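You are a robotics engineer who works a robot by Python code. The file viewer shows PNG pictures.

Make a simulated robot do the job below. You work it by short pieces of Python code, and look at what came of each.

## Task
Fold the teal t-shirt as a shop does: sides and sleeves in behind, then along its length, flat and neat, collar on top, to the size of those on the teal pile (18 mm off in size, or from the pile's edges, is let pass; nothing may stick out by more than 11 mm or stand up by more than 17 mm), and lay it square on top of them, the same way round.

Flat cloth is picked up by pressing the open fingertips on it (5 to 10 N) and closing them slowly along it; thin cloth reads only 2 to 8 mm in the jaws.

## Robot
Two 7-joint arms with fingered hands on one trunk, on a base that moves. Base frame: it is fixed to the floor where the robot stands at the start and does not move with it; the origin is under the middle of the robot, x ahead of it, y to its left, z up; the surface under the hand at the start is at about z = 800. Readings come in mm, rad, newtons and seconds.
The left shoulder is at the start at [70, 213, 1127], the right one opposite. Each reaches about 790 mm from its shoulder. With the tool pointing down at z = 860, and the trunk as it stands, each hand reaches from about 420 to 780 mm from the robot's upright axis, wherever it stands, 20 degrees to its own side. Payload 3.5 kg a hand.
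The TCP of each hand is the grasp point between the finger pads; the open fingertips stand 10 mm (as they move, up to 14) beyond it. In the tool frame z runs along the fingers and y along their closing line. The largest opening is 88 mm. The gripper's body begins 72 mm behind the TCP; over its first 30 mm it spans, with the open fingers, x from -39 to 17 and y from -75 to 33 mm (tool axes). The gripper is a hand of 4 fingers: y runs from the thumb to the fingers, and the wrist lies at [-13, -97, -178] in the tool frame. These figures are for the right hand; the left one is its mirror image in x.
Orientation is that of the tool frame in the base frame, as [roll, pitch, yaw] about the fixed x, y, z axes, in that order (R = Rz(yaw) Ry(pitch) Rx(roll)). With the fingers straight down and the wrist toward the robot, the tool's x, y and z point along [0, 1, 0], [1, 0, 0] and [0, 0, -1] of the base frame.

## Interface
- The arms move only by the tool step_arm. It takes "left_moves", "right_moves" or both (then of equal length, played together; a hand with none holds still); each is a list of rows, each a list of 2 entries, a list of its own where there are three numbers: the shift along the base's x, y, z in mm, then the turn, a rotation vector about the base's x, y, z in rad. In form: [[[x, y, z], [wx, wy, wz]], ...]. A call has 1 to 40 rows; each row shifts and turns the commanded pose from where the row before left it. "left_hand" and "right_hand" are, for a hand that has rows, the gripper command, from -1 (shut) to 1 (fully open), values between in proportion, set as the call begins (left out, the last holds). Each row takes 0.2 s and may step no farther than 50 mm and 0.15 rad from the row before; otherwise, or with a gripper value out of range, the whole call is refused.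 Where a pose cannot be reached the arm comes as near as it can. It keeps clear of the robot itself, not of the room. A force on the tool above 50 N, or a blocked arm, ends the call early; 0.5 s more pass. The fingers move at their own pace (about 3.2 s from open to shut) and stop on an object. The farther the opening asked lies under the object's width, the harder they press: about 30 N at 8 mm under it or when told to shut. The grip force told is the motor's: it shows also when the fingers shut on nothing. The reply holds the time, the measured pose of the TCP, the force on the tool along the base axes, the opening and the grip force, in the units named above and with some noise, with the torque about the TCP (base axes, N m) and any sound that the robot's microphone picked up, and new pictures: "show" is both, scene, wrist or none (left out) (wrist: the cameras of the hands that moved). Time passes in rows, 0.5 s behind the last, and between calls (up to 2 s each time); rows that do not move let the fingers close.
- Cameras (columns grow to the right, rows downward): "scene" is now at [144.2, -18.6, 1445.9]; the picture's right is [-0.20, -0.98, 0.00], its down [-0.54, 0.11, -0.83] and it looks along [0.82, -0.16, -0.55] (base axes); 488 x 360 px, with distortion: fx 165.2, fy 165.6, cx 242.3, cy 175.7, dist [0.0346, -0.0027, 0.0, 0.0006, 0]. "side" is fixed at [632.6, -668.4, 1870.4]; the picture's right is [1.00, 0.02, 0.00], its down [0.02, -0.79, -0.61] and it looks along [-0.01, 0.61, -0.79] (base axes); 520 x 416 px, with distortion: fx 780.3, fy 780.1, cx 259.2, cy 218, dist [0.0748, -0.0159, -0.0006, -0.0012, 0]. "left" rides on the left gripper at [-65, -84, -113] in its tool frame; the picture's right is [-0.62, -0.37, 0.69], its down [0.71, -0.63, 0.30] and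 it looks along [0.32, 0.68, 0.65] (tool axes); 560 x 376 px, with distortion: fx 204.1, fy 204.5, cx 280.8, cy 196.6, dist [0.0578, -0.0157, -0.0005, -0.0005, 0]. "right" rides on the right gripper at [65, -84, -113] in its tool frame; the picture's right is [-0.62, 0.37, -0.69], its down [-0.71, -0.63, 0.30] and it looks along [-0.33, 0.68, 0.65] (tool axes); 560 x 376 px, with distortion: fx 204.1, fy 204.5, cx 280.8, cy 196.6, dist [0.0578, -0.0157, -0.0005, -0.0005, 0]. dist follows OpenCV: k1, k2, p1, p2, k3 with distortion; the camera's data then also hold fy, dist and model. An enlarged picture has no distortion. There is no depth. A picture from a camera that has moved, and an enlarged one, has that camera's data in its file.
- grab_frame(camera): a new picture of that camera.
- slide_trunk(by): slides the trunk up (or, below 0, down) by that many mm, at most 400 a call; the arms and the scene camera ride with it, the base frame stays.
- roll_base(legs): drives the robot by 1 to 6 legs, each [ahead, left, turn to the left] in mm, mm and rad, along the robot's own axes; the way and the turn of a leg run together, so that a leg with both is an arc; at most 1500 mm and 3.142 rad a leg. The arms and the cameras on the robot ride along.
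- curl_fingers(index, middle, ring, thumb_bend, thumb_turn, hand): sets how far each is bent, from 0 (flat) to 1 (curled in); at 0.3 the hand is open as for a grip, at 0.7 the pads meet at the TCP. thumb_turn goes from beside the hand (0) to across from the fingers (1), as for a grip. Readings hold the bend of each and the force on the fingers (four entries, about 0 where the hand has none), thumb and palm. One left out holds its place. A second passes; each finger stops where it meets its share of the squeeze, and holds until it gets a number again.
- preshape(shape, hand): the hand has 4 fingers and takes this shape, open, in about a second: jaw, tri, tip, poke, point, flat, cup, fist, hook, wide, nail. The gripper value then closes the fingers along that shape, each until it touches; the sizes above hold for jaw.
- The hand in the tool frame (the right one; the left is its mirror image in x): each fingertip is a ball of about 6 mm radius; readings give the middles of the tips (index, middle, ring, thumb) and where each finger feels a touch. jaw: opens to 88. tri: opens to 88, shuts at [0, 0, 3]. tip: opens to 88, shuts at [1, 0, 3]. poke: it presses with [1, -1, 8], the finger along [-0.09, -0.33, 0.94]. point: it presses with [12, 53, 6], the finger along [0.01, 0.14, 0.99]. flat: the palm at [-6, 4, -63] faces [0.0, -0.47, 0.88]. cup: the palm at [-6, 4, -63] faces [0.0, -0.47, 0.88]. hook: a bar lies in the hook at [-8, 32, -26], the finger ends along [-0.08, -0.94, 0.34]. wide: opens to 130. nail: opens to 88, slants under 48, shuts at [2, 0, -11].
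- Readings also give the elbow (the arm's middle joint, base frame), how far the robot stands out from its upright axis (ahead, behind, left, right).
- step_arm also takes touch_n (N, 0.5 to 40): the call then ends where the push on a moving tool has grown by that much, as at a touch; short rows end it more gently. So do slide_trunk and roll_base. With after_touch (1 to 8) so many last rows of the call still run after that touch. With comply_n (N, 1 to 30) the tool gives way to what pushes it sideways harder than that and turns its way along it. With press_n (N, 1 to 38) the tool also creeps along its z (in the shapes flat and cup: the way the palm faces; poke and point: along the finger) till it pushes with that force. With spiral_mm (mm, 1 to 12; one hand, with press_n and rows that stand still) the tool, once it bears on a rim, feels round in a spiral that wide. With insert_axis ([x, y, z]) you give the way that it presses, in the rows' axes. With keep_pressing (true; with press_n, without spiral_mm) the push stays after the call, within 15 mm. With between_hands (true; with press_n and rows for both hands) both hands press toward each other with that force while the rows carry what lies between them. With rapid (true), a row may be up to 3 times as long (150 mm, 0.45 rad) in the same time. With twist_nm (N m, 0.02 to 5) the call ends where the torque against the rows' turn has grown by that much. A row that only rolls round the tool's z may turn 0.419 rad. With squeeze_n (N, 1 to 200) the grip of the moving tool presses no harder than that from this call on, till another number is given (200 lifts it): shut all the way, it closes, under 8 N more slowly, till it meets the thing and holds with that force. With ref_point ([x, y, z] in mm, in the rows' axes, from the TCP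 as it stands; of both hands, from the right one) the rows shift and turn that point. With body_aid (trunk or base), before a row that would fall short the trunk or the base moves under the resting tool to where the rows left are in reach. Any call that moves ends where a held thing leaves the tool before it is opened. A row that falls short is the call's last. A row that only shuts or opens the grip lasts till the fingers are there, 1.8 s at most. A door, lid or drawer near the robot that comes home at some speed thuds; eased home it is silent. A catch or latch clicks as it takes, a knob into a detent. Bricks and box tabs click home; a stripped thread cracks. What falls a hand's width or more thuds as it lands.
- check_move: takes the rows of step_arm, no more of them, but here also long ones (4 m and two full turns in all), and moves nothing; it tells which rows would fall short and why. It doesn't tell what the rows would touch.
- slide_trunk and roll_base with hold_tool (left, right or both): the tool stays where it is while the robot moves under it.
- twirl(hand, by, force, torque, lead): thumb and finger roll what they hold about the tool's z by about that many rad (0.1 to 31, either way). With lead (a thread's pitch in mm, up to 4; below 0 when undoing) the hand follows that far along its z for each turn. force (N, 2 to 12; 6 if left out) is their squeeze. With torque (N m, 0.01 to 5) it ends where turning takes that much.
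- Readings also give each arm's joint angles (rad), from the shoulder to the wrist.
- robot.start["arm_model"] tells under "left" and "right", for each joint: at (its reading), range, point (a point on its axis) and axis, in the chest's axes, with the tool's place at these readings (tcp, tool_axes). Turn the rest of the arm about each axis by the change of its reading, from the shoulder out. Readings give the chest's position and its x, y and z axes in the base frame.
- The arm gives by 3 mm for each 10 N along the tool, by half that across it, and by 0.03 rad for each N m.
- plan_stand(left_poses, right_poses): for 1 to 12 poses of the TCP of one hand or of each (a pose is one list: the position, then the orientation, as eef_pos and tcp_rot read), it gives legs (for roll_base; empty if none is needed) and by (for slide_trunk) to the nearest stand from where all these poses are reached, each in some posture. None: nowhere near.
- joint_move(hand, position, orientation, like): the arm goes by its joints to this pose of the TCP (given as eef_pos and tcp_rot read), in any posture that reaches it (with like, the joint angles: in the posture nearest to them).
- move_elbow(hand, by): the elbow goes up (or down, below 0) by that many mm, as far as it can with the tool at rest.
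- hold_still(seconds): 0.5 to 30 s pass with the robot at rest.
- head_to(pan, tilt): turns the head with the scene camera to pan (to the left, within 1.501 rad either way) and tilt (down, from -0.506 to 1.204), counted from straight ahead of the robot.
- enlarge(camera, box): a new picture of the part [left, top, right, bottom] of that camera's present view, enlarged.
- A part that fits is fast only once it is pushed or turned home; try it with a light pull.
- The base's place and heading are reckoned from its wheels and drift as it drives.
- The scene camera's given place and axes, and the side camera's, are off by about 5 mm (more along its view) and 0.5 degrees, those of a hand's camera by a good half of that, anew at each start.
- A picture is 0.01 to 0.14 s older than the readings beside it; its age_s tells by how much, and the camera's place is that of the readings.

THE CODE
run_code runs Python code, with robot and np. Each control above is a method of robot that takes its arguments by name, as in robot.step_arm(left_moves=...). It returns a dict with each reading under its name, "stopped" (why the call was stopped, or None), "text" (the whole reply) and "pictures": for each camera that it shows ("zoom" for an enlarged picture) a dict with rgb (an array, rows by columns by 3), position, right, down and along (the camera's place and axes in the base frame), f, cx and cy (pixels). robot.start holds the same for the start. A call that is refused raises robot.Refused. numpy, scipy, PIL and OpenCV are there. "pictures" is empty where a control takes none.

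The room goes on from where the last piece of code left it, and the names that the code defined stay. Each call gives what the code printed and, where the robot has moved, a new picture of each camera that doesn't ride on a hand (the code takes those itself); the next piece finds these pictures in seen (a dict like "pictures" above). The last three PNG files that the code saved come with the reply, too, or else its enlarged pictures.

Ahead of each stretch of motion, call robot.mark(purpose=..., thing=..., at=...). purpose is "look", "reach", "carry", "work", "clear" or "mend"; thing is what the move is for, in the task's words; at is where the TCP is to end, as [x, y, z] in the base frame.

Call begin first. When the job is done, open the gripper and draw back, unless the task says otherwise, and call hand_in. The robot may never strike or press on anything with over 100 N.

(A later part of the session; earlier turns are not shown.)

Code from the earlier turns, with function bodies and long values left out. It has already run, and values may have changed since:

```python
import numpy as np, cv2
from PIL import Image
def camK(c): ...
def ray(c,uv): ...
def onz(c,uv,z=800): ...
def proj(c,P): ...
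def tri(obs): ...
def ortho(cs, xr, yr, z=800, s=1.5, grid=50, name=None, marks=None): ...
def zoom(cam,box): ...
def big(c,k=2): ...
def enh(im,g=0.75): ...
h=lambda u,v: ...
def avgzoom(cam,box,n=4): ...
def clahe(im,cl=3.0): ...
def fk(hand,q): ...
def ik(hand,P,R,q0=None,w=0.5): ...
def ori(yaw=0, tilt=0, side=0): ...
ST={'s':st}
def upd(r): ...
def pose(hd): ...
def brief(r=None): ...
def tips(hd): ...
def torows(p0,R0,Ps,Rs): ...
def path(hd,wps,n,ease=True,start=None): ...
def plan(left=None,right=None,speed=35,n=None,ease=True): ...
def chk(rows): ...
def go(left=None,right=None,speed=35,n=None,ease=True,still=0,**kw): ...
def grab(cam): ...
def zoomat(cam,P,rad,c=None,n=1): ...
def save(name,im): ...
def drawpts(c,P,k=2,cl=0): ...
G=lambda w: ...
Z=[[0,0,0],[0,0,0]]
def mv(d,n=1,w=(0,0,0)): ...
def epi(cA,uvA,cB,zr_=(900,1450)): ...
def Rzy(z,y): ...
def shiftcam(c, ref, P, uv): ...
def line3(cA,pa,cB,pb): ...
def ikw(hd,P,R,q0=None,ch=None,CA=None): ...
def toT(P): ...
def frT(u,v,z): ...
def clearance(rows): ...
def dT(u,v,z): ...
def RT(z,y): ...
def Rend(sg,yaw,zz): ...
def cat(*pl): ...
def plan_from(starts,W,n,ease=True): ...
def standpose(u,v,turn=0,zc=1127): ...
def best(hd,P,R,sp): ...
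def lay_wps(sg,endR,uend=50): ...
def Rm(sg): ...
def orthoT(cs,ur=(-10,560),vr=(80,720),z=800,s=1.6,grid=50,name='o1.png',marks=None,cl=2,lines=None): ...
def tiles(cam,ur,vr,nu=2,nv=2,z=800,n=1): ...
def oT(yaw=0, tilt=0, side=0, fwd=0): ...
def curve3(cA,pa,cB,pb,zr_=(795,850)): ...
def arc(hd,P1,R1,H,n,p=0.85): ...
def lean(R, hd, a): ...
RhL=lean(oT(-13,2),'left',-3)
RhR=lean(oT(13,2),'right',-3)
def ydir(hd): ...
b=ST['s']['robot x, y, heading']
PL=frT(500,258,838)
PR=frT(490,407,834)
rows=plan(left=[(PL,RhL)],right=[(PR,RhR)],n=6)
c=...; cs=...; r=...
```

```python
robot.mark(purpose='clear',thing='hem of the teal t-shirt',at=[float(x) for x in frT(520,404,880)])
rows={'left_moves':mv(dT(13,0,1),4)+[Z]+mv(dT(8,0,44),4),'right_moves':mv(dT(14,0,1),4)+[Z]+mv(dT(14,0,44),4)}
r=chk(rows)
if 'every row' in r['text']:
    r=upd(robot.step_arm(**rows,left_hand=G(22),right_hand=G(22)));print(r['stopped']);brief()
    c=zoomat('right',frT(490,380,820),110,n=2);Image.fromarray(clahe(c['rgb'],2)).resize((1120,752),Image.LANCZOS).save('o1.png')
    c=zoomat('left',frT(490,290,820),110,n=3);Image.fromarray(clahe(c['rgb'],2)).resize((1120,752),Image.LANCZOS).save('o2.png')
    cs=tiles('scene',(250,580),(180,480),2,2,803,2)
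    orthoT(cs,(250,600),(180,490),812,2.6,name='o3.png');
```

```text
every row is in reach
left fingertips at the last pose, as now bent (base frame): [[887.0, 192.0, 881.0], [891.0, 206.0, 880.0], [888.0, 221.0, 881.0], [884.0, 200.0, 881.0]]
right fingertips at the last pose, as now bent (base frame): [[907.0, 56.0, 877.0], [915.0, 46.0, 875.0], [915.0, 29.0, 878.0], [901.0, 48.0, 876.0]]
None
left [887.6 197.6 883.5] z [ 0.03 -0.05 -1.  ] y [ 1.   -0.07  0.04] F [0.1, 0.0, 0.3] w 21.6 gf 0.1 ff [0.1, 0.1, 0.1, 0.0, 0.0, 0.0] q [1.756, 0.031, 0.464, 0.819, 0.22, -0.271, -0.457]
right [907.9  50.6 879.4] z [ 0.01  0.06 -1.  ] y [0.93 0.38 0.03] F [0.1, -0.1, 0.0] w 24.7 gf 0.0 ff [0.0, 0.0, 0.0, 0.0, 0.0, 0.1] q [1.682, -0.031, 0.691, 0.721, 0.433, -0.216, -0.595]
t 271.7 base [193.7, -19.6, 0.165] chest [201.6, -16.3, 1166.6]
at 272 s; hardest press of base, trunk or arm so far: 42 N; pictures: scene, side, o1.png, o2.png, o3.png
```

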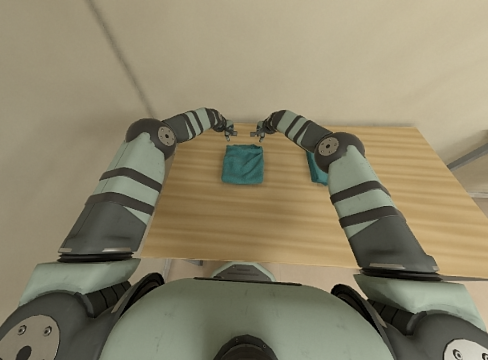

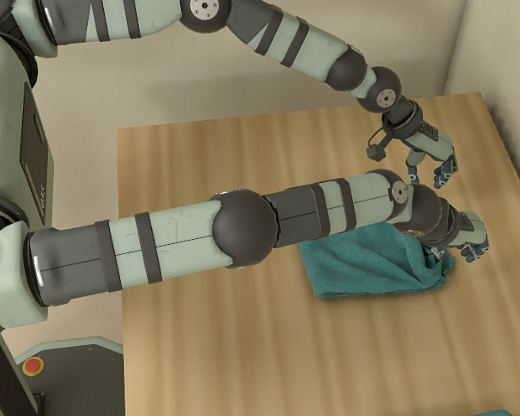

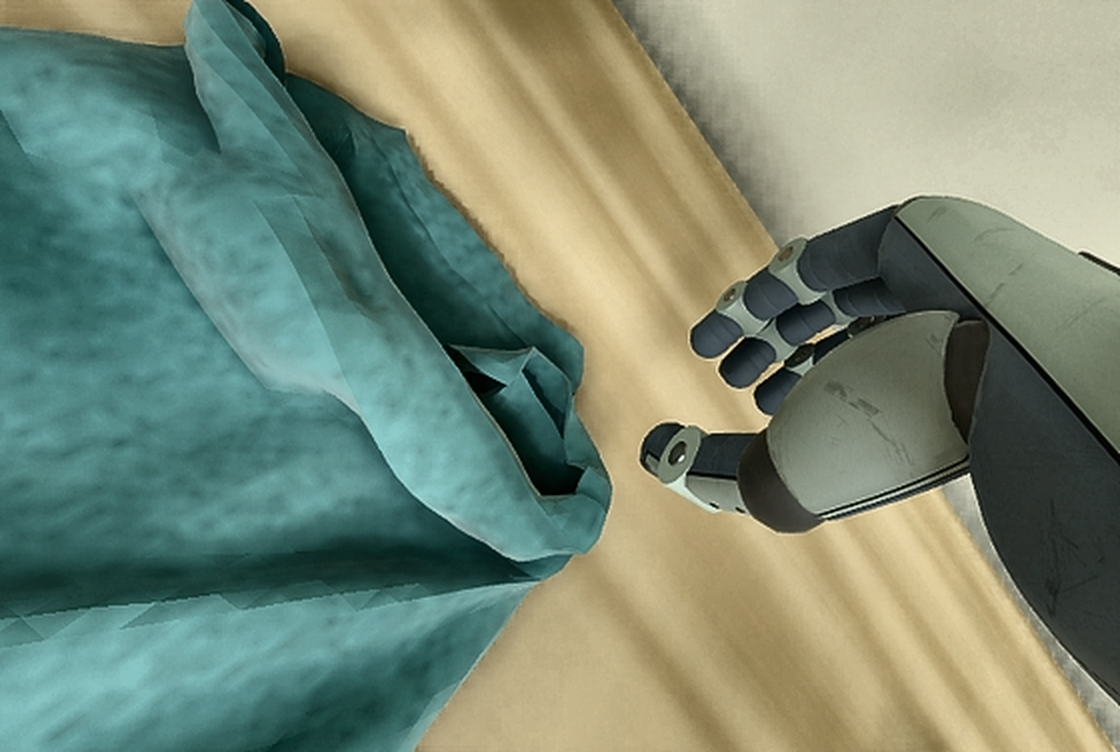

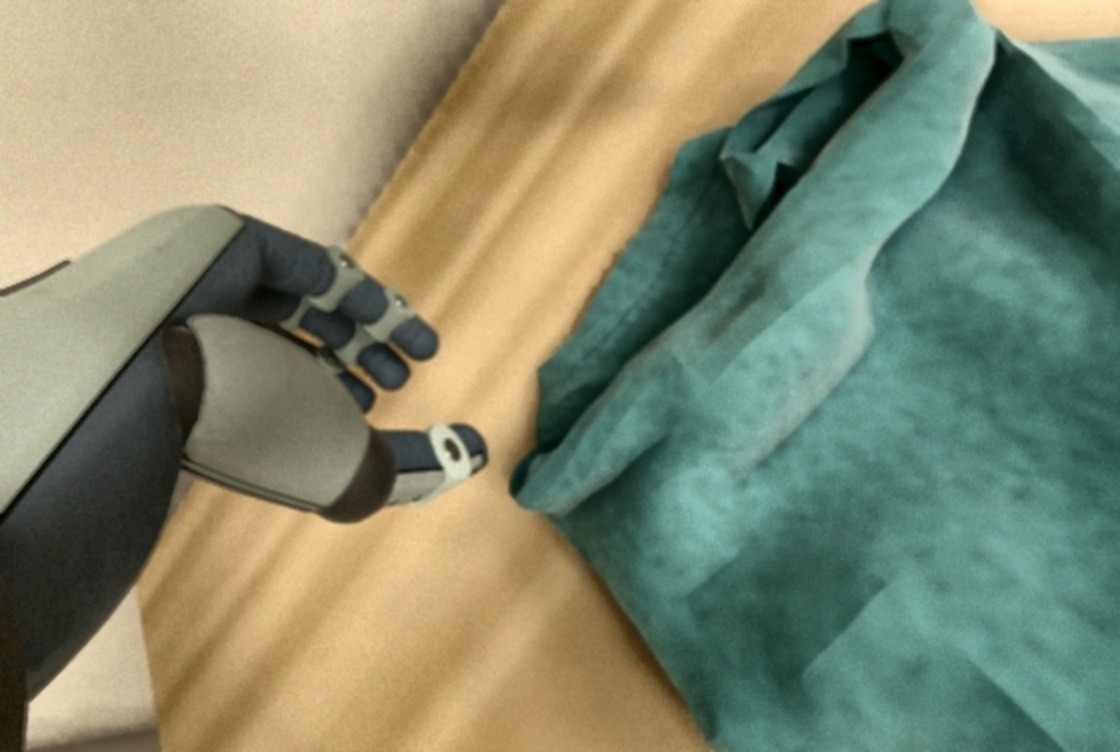

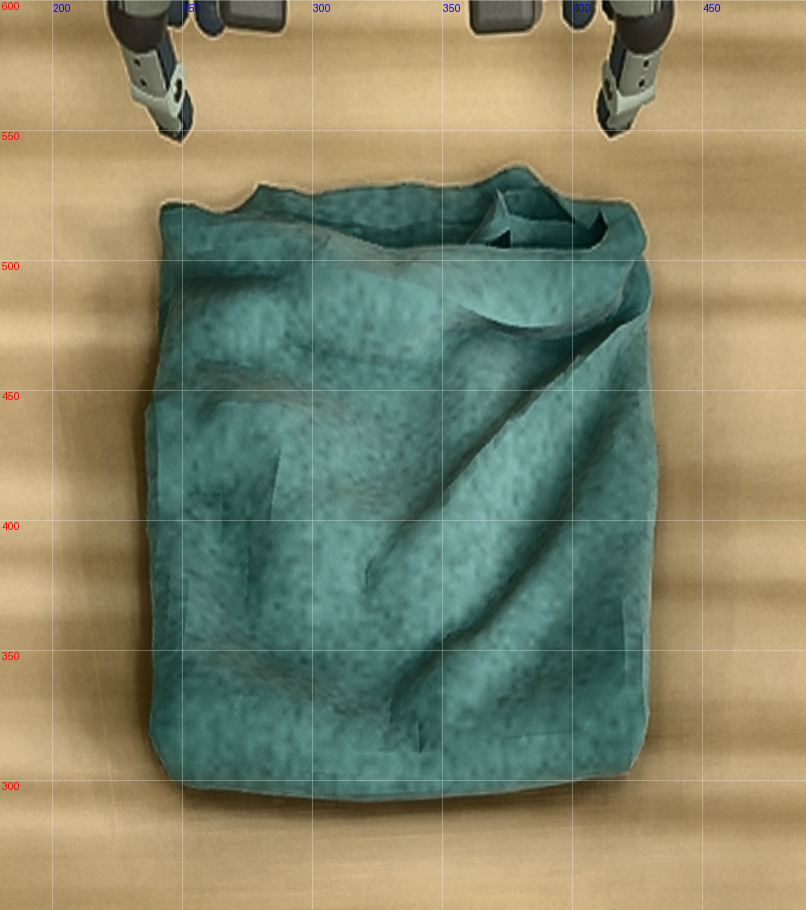

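```python
cL=tiles('left',(440,570),(210,400),1,2,810,3)
orthoT(cL,(400,600),(180,460),806,3.2,name='o1.png',grid=20)
cR=tiles('right',(440,570),(280,460),1,2,806,2)
orthoT(cR,(400,600),(200,480),802,3.2,name='o2.png',grid=20)
c=zoomat('side',frT(470,370,815),90,n=3);Image.fromarray(clahe(c['rgb'],2)).resize((1040,832),Image.LANCZOS).save('o3.png')
print(toT(pose('left')[0]).round(),toT(pose('right')[0]).round())
```

```text
[521. 258. 884.] [518. 406. 879.]
at 272 s; hardest press of base, trunk or arm so far: 42 N; pictures: o1.png, o2.png, o3.png
```

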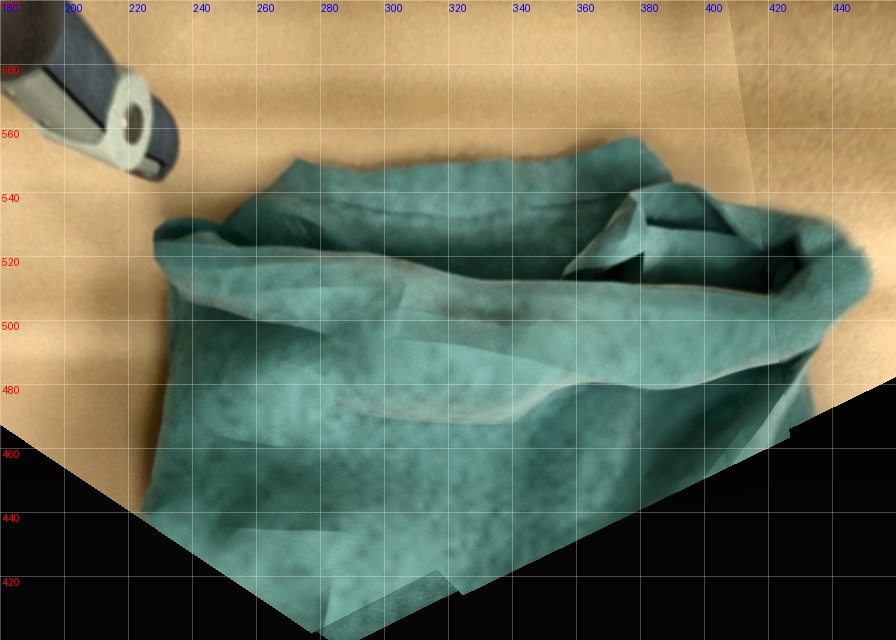

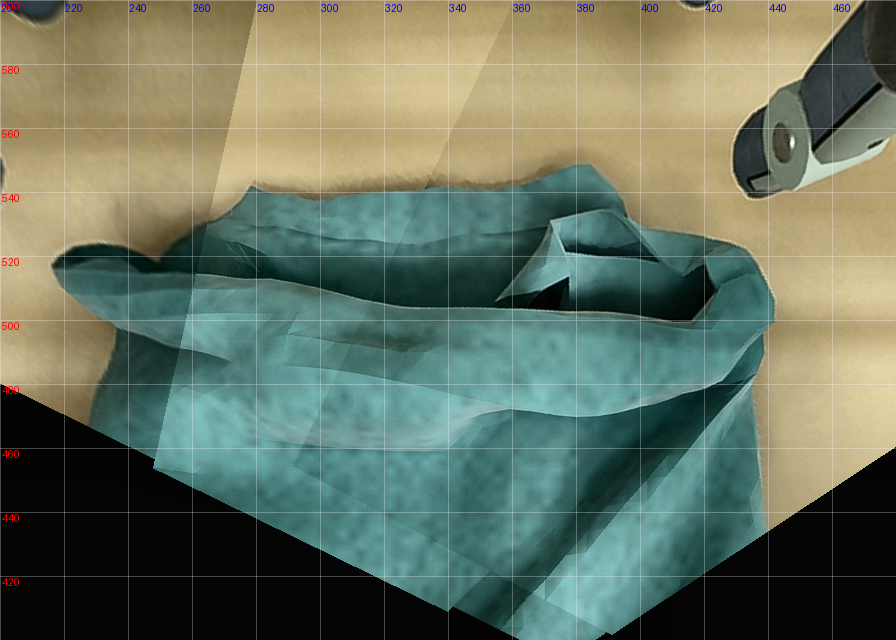

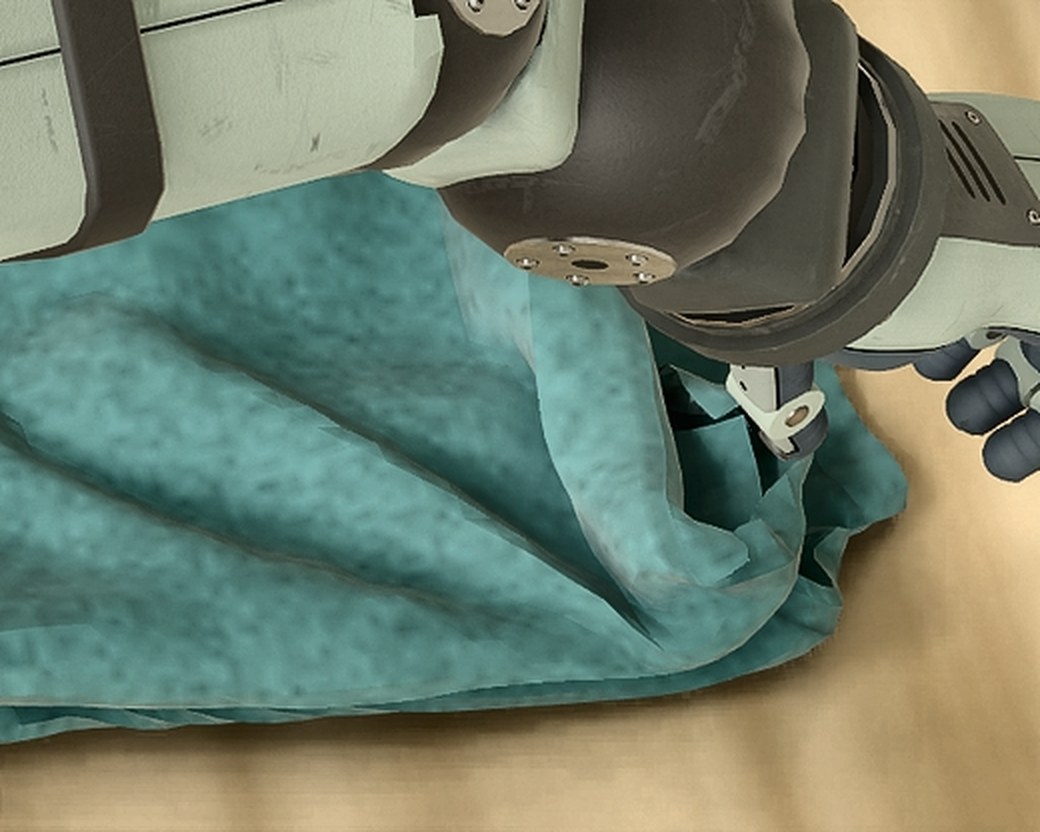

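```python
RpL=lean(oT(-13,-3),'left',-3);RpR=lean(oT(13,-3),'right',-3)
ch=np.array(ST['s']['chest']['position']) if isinstance(ST['s'].get('chest'),dict) else None
for ub,vb in ((-194,360),):
  for zc in (1166,1120,1090,1060,1030):
      sp=standpose(ub,vb,0.3,zc);o=[]
      for hd,P,R in (('left',frT(519,253,815),RpL),('right',frT(518,408,812),RpR)):
        q,e,p_=ikw(hd,P,R,ST['s'][hd+'_joint angles'],*sp);o.append((np.round(q,2).tolist(),float(e),toT(p_)[0].round().tolist()))
      print(ub,vb,zc,o)
print(toT([201.6,-16.3,1166.6]))
```

```text
-194 360 1166 [([1.37, -0.1, 0.14, 0.2, 0.0, -0.6, -0.19], 3.3, [154.0, 180.0, 1082.0]), ([1.37, -0.2, 0.03, 0.2, 0.0, -0.57, -0.04], 9.4, [151.0, 511.0, 1081.0])]
-194 360 1120 [([1.59, -0.05, 0.39, 0.49, 0.22, -0.51, -0.43], 0.0, [166.0, 171.0, 1100.0]), ([1.47, -0.2, 0.23, 0.24, 0.17, -0.63, -0.24], 0.0, [158.0, 506.0, 1065.0])]
-194 360 1090 [([1.69, -0.03, 0.42, 0.59, 0.25, -0.5, -0.44], 0.0, [167.0, 165.0, 1099.0]), ([1.59, -0.17, 0.47, 0.37, 0.38, -0.56, -0.48], 0.0, [163.0, 508.0, 1070.0])]
-194 360 1060 [([1.77, -0.02, 0.43, 0.65, 0.27, -0.52, -0.44], 0.0, [166.0, 162.0, 1092.0]), ([1.67, -0.14, 0.55, 0.45, 0.45, -0.55, -0.54], 0.0, [164.0, 513.0, 1066.0])]
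-194 360 1030 [([1.83, -0.01, 0.43, 0.68, 0.29, -0.55, -0.44], 0.0, [164.0, 161.0, 1082.0]), ([1.74, -0.13, 0.57, 0.49, 0.49, -0.57, -0.55], 0.0, [164.0, 515.0, 1057.0])]
[-189.85522178  360.81414158 1166.6       ]
at 272 s; hardest press of base, trunk or arm so far: 42 N; pictures: none, as the robot has not moved
```

```python
robot.mark(purpose='work',thing='hem of the teal t-shirt (smooth it flat on the way to the corners)',at=[float(x) for x in frT(515,408,824)])
rows=plan(left=[(frT(428,254,908),RpL)],right=[(frT(420,406,904),RpR)],n=6)
r=chk(rows)
assert 'every row' in r['text']
r=upd(robot.step_arm(**rows,left_hand=G(31),right_hand=G(31)));print(r['stopped'])
r=upd(robot.slide_trunk(by=-70));print(r['stopped']);brief()
print(toT(pose('left')[0]).round(),toT(pose('right')[0]).round())
rows=plan(left=[(frT(470,254,833),RpL),(frT(517,253,827),RpL)],right=[(frT(465,407,829),RpR),(frT(516,408,823),RpR)],n=10)
r=chk(rows)
if 'every row' in r['text']:
    r=upd(robot.step_arm(**rows));print(r['stopped']);brief()
    print(toT(tips('left')).round(),toT(tips('right')).round())
    c=zoomat('right',frT(500,380,815),90,n=2);Image.fromarray(clahe(c['rgb'],2)).resize((1120,752),Image.LANCZOS).save('o1.png')
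    c=zoomat('left',frT(500,280,815),90,n=3);Image.fromarray(clahe(c['rgb'],2)).resize((1120,752),Image.LANCZOS).save('o2.png')
    cs=tiles('scene',(250,580),(180,480),2,2,803,2)
    orthoT(cs,(250,600),(180,490),812,2.6,name='o3.png');
```

```text
every row is in reach
left fingertips at the last pose, as now bent (base frame): [[811.0, 181.0, 903.0], [813.0, 194.0, 903.0], [814.0, 209.0, 906.0], [776.0, 188.0, 906.0]]
right fingertips at the last pose, as now bent (base frame): [[824.0, 47.0, 900.0], [830.0, 34.0, 900.0], [835.0, 21.0, 901.0], [793.0, 29.0, 903.0]]
None
None
left [793.  186.8 838.9] z [-0.06 -0.05 -1.  ] y [ 1.   -0.06 -0.05] F [0.1, -0.2, 0.3] w 28.3 gf 0.1 ff [0.0, 0.0, 0.0, 0.0, 0.1, 0.0] q [2.054, 0.178, 0.52, 1.438, 0.335, -0.065, -0.396]
right [809.7  34.9 835.3] z [-0.07  0.03 -1.  ] y [ 0.93  0.38 -0.06] F [0.3, -0.2, 0.0] w 32.0 gf 0.1 ff [0.0, 0.0, 0.1, 0.0, 0.1, 0.0] q [1.929, 0.178, 0.824, 1.384, 0.606, 0.028, -0.473]
t 275.4 base [193.7, -19.6, 0.165] chest [200.4, -16.5, 1096.5]
[426. 254. 839.] [419. 406. 835.]
every row is in reach
left fingertips at the last pose, as now bent (base frame): [[905.0, 195.0, 821.0], [906.0, 209.0, 821.0], [907.0, 223.0, 824.0], [862.0, 203.0, 824.0]]
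right fingertips at the last pose, as now bent (base frame): [[925.0, 62.0, 818.0], [930.0, 49.0, 817.0], [936.0, 36.0, 819.0], [886.0, 41.0, 821.0]]
None
left [883.4 201.8 826.3] z [-0.06 -0.05 -1.  ] y [ 1.   -0.06 -0.05] F [-0.4, -0.1, 1.2] w 29.9 gf 0.1 ff [0.0, 0.0, 0.0, 0.0, 0.0, 0.1] q [1.752, 0.002, 0.459, 0.709, 0.283, -0.443, -0.463]
right [906.2  49.5 821.8] z [-0.06  0.02 -1.  ] y [ 0.92  0.38 -0.05] F [0.2, 0.1, 0.3] w 32.2 gf 0.0 ff [0.0, 0.0, 0.0, 0.0, 0.0, 0.1] q [1.655, -0.108, 0.665, 0.524, 0.515, -0.419, -0.63]
t 278.7 base [193.7, -19.6, 0.165] chest [201.0, -16.5, 1096.6]
[[539. 263. 823.]
 [541. 250. 822.]
 [544. 236. 824.]
 [496. 248. 825.]] [[537. 397. 818.]
 [539. 411. 817.]
 [543. 424. 820.]
 [495. 412. 821.]]
at 279 s; hardest press of base, trunk or arm so far: 42 N; pictures: scene, side, o1.png, o2.png, o3.png
```

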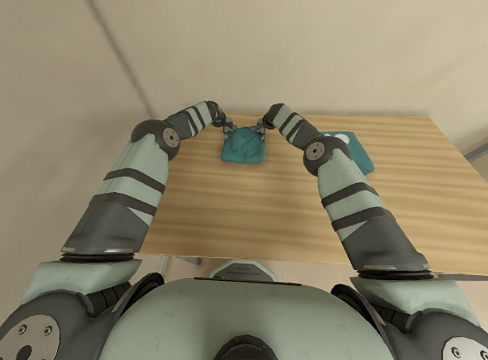

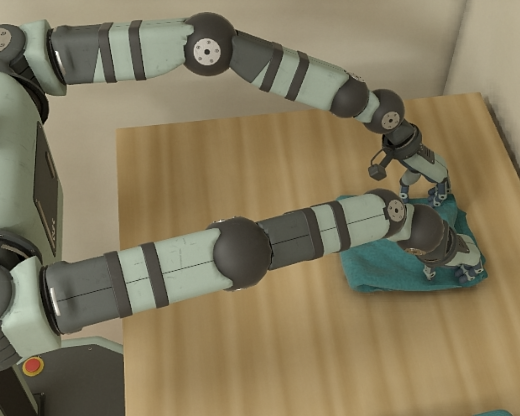

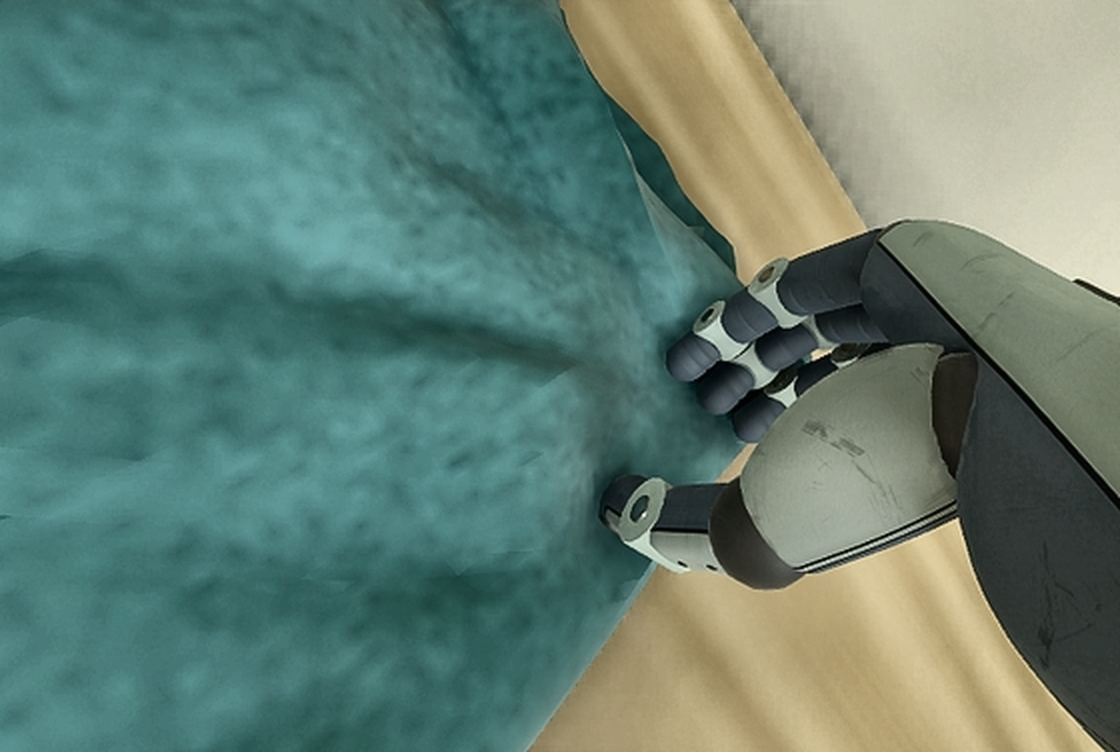

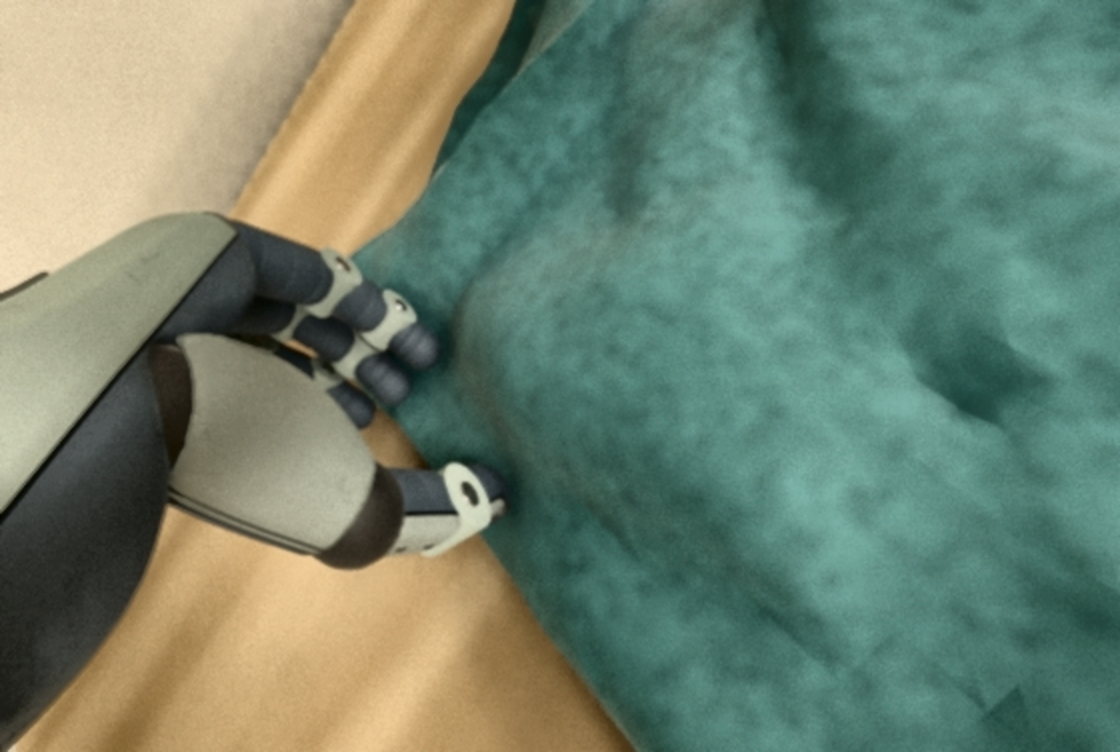

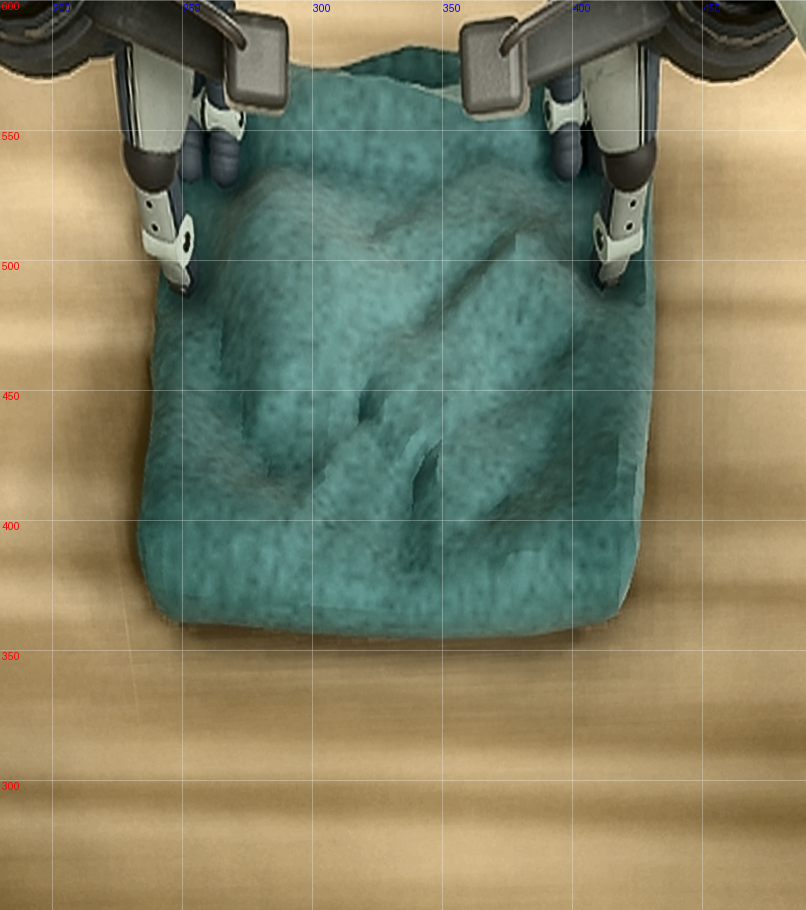

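```python
cL=tiles('left',(470,620),(210,440),1,2,810,3)
orthoT(cL,(440,660),(180,460),808,3.2,name='o1.png',grid=20)
cR=tiles('right',(470,620),(240,460),1,2,806,2)
orthoT(cR,(440,660),(200,480),804,3.2,name='o2.png',grid=20)
c=zoomat('side',frT(480,350,815),135,n=3);cSd=c;Image.fromarray(clahe(c['rgb'],2)).resize((1040,832),Image.LANCZOS).save('o3.png')
```

```text
at 279 s; hardest press of base, trunk or arm so far: 42 N; pictures: o1.png, o2.png, o3.png
```

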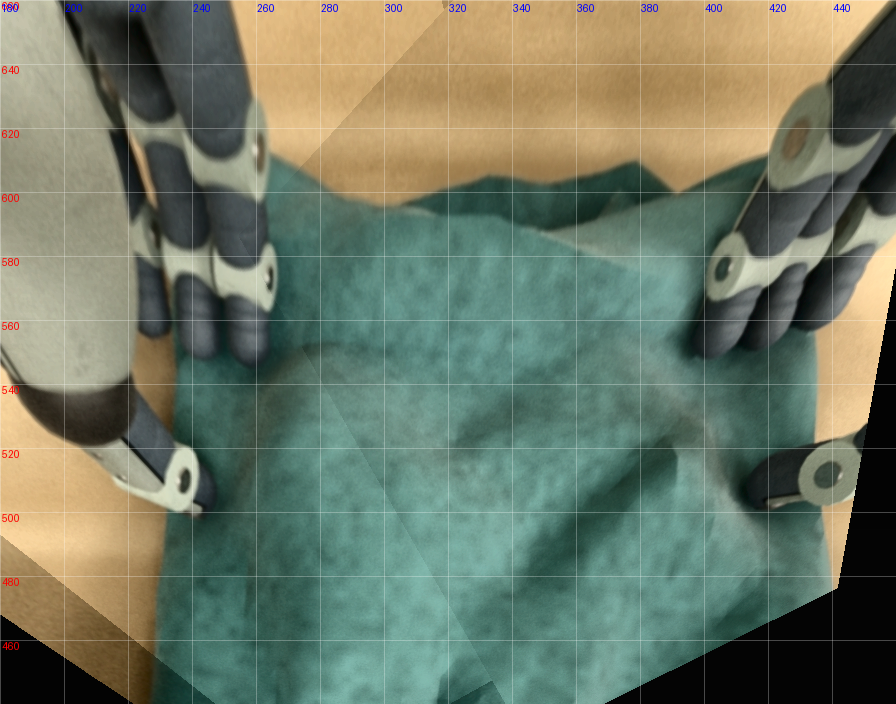

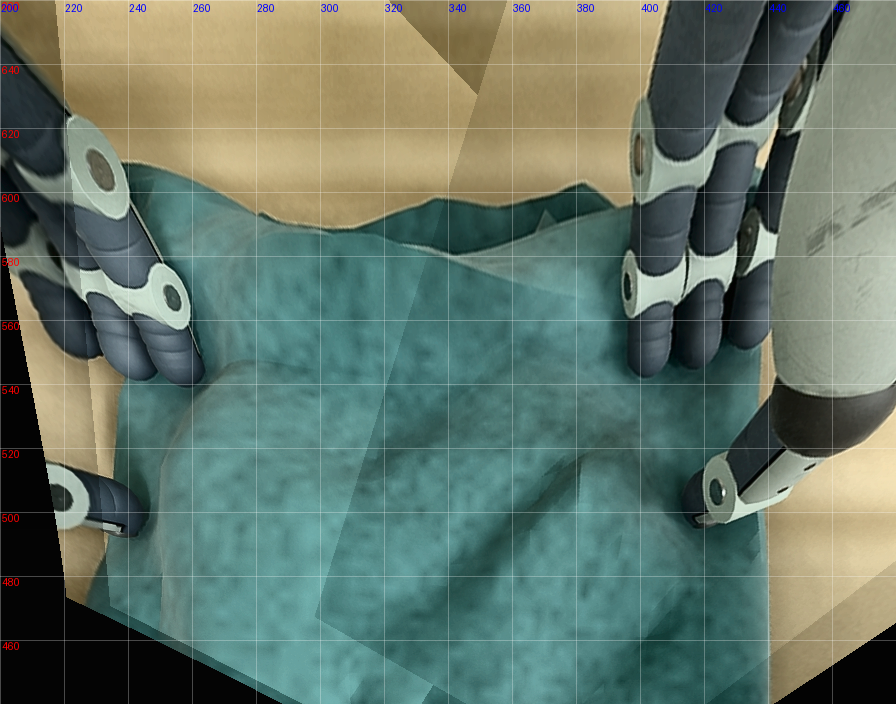

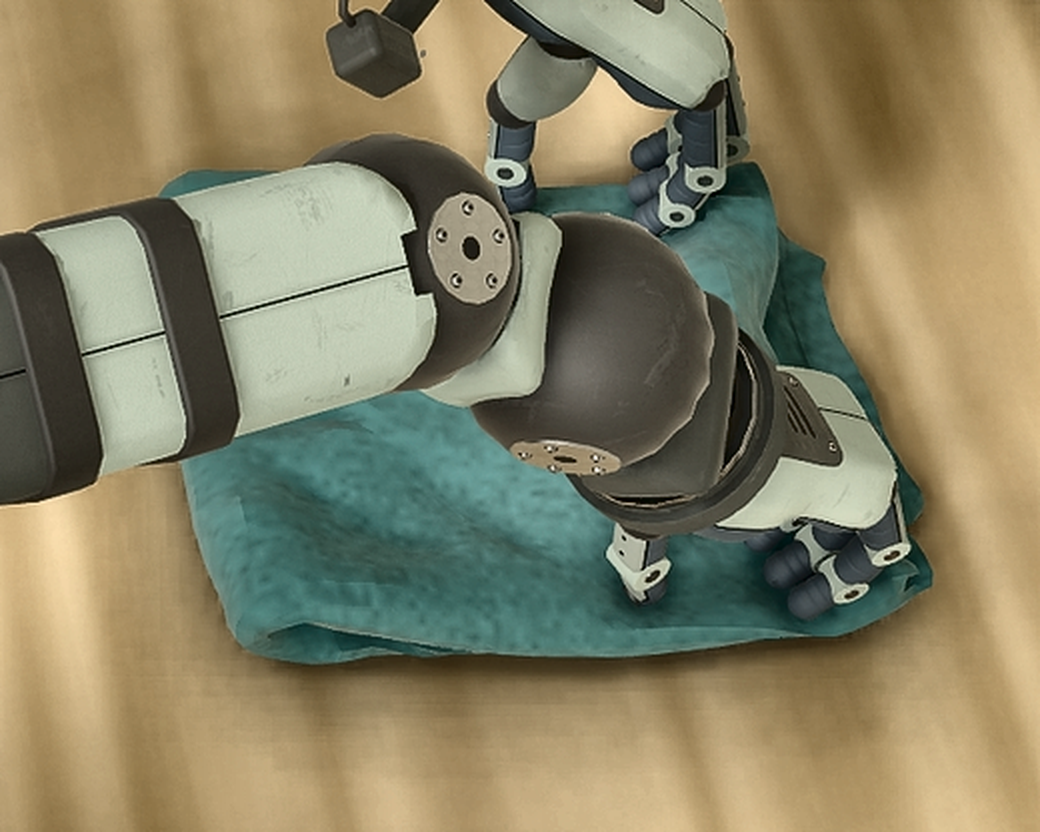

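```python
cS1=zoomat('side',frT(570,260,815),45,n=3);cS2=zoomat('side',frT(575,405,810),45,n=3)
a=np.hstack([clahe(cS1['rgb'],2),clahe(cS2['rgb'],2)]);Image.fromarray(a).resize((a.shape[1]*3//2,a.shape[0]*3//2),Image.LANCZOS).save('o1.png')
cS=tiles('side',(330,620),(210,450),2,1,803,2)
orthoT(cS,(320,640),(190,470),803,3,name='o2.png',grid=20)
cA=zoomat('scene',frT(570,335,815),110,n=3);Image.fromarray(clahe(cA['rgb'],2)).resize((976,720),Image.LANCZOS).save('o3.png')
```

```text
at 279 s; hardest press of base, trunk or arm so far: 42 N; pictures: o1.png, o2.png, o3.png
```

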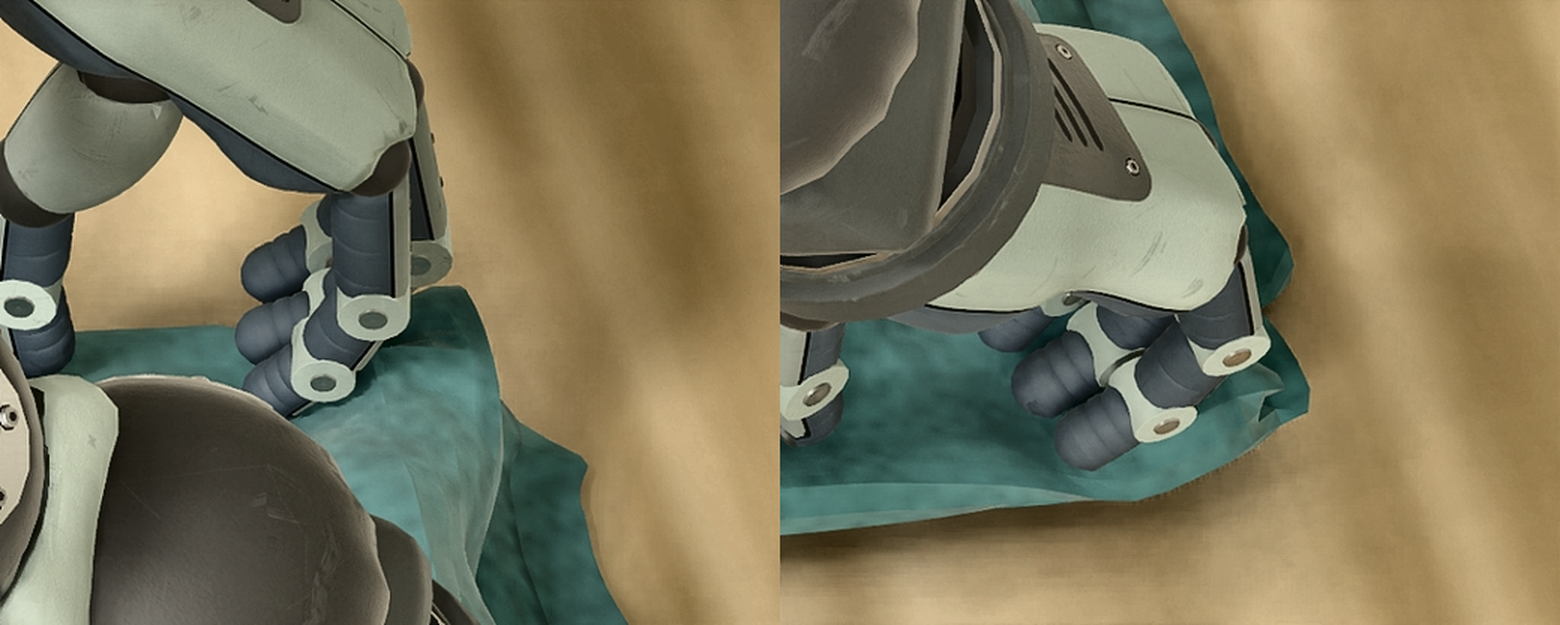

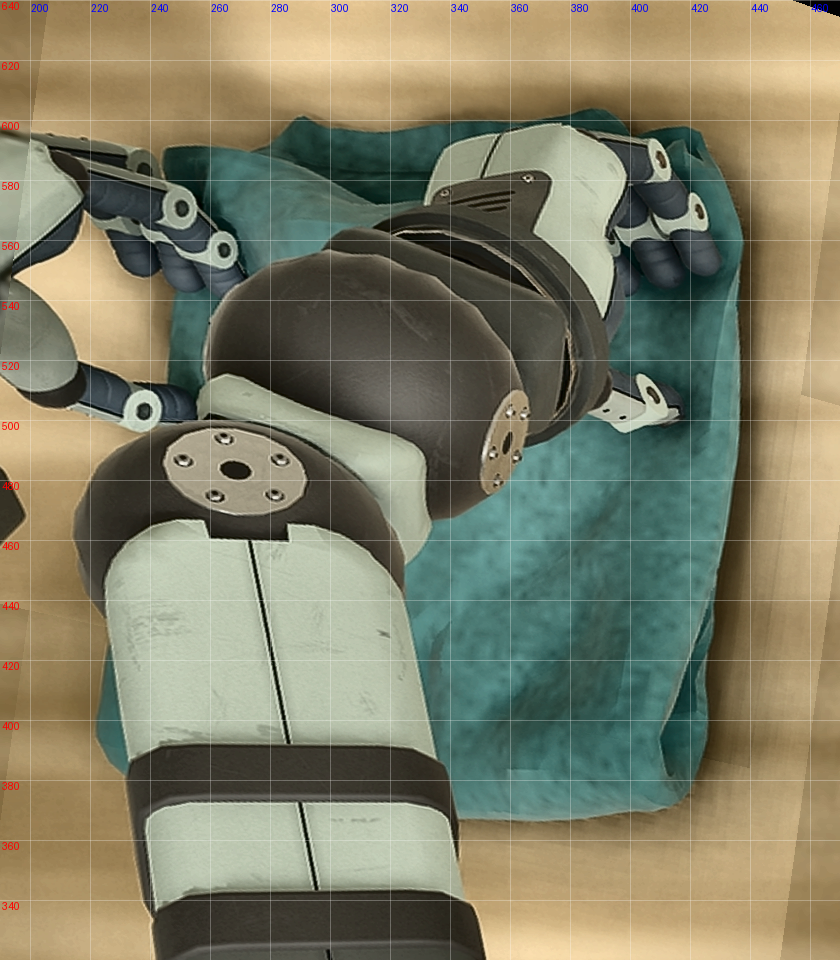

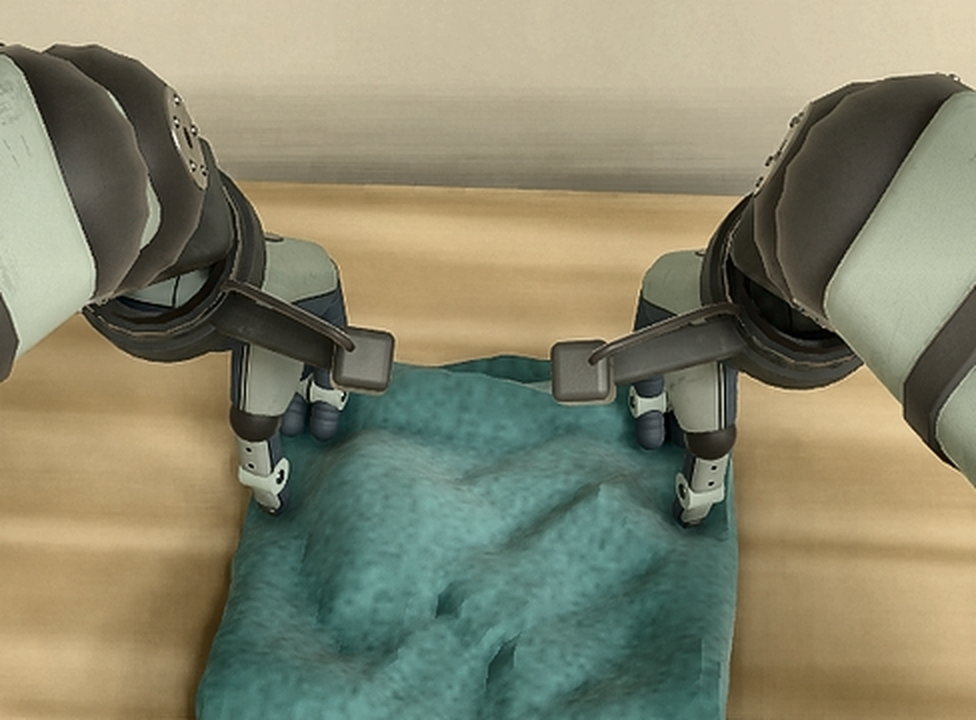

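```python
robot.mark(purpose='mend',thing='folded teal t-shirt (draw it back within reach)',at=[float(x) for x in frT(426,408,820)])
pl=toT(pose('left')[0]);pr=toT(pose('right')[0])
rows=plan(left=[(frT(pl[0]-92,pl[1],pl[2]-0.5),RpL)],right=[(frT(pr[0]-92,pr[1],pr[2]-1.5),RpR)],n=10)
r=chk(rows)
if 'every row' in r['text']:
    r=upd(robot.step_arm(**rows));print(r['stopped']);brief()
    cL=tiles('left',(380,530),(210,440),1,2,810,3)
    orthoT(cL,(350,570),(180,460),808,3.2,name='o1.png',grid=20)
    cS=tiles('side',(240,530),(210,450),2,1,803,2)
    orthoT(cS,(230,550),(190,470),803,3,name='o2.png',grid=20)
    cs=tiles('scene',(240,540),(180,480),2,2,803,2)
    orthoT(cs,(230,550),(180,490),812,2.6,name='o3.png');
```

```text
every row is in reach
left fingertips at the last pose, as now bent (base frame): [[814.0, 181.0, 822.0], [815.0, 195.0, 821.0], [816.0, 209.0, 823.0], [771.0, 189.0, 824.0]]
right fingertips at the last pose, as now bent (base frame): [[834.0, 48.0, 816.0], [839.0, 35.0, 815.0], [845.0, 22.0, 817.0], [795.0, 27.0, 819.0]]
None
left [792.4 187.2 825.8] z [-0.06 -0.05 -1.  ] y [ 1.   -0.07 -0.05] F [0.3, 0.3, 0.5] w 30.2 gf 0.0 ff [0.0, 0.1, 0.0, 0.0, 0.0, 0.0] q [2.021, 0.182, 0.52, 1.429, 0.323, -0.045, -0.415]
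right [815.2  35.1 820.4] z [-0.07  0.03 -1.  ] y [ 0.92  0.38 -0.05] F [0.0, -0.4, 0.5] w 32.5 gf 0.0 ff [0.0, 0.0, 0.1, 0.1, 0.0, 0.0] q [1.871, 0.18, 0.852, 1.339, 0.614, 0.049, -0.522]
t 282.5 base [193.7, -19.6, 0.165] chest [200.9, -16.3, 1097.3]
at 283 s; hardest press of base, trunk or arm so far: 42 N; pictures: scene, side, o1.png, o2.png, o3.png
```

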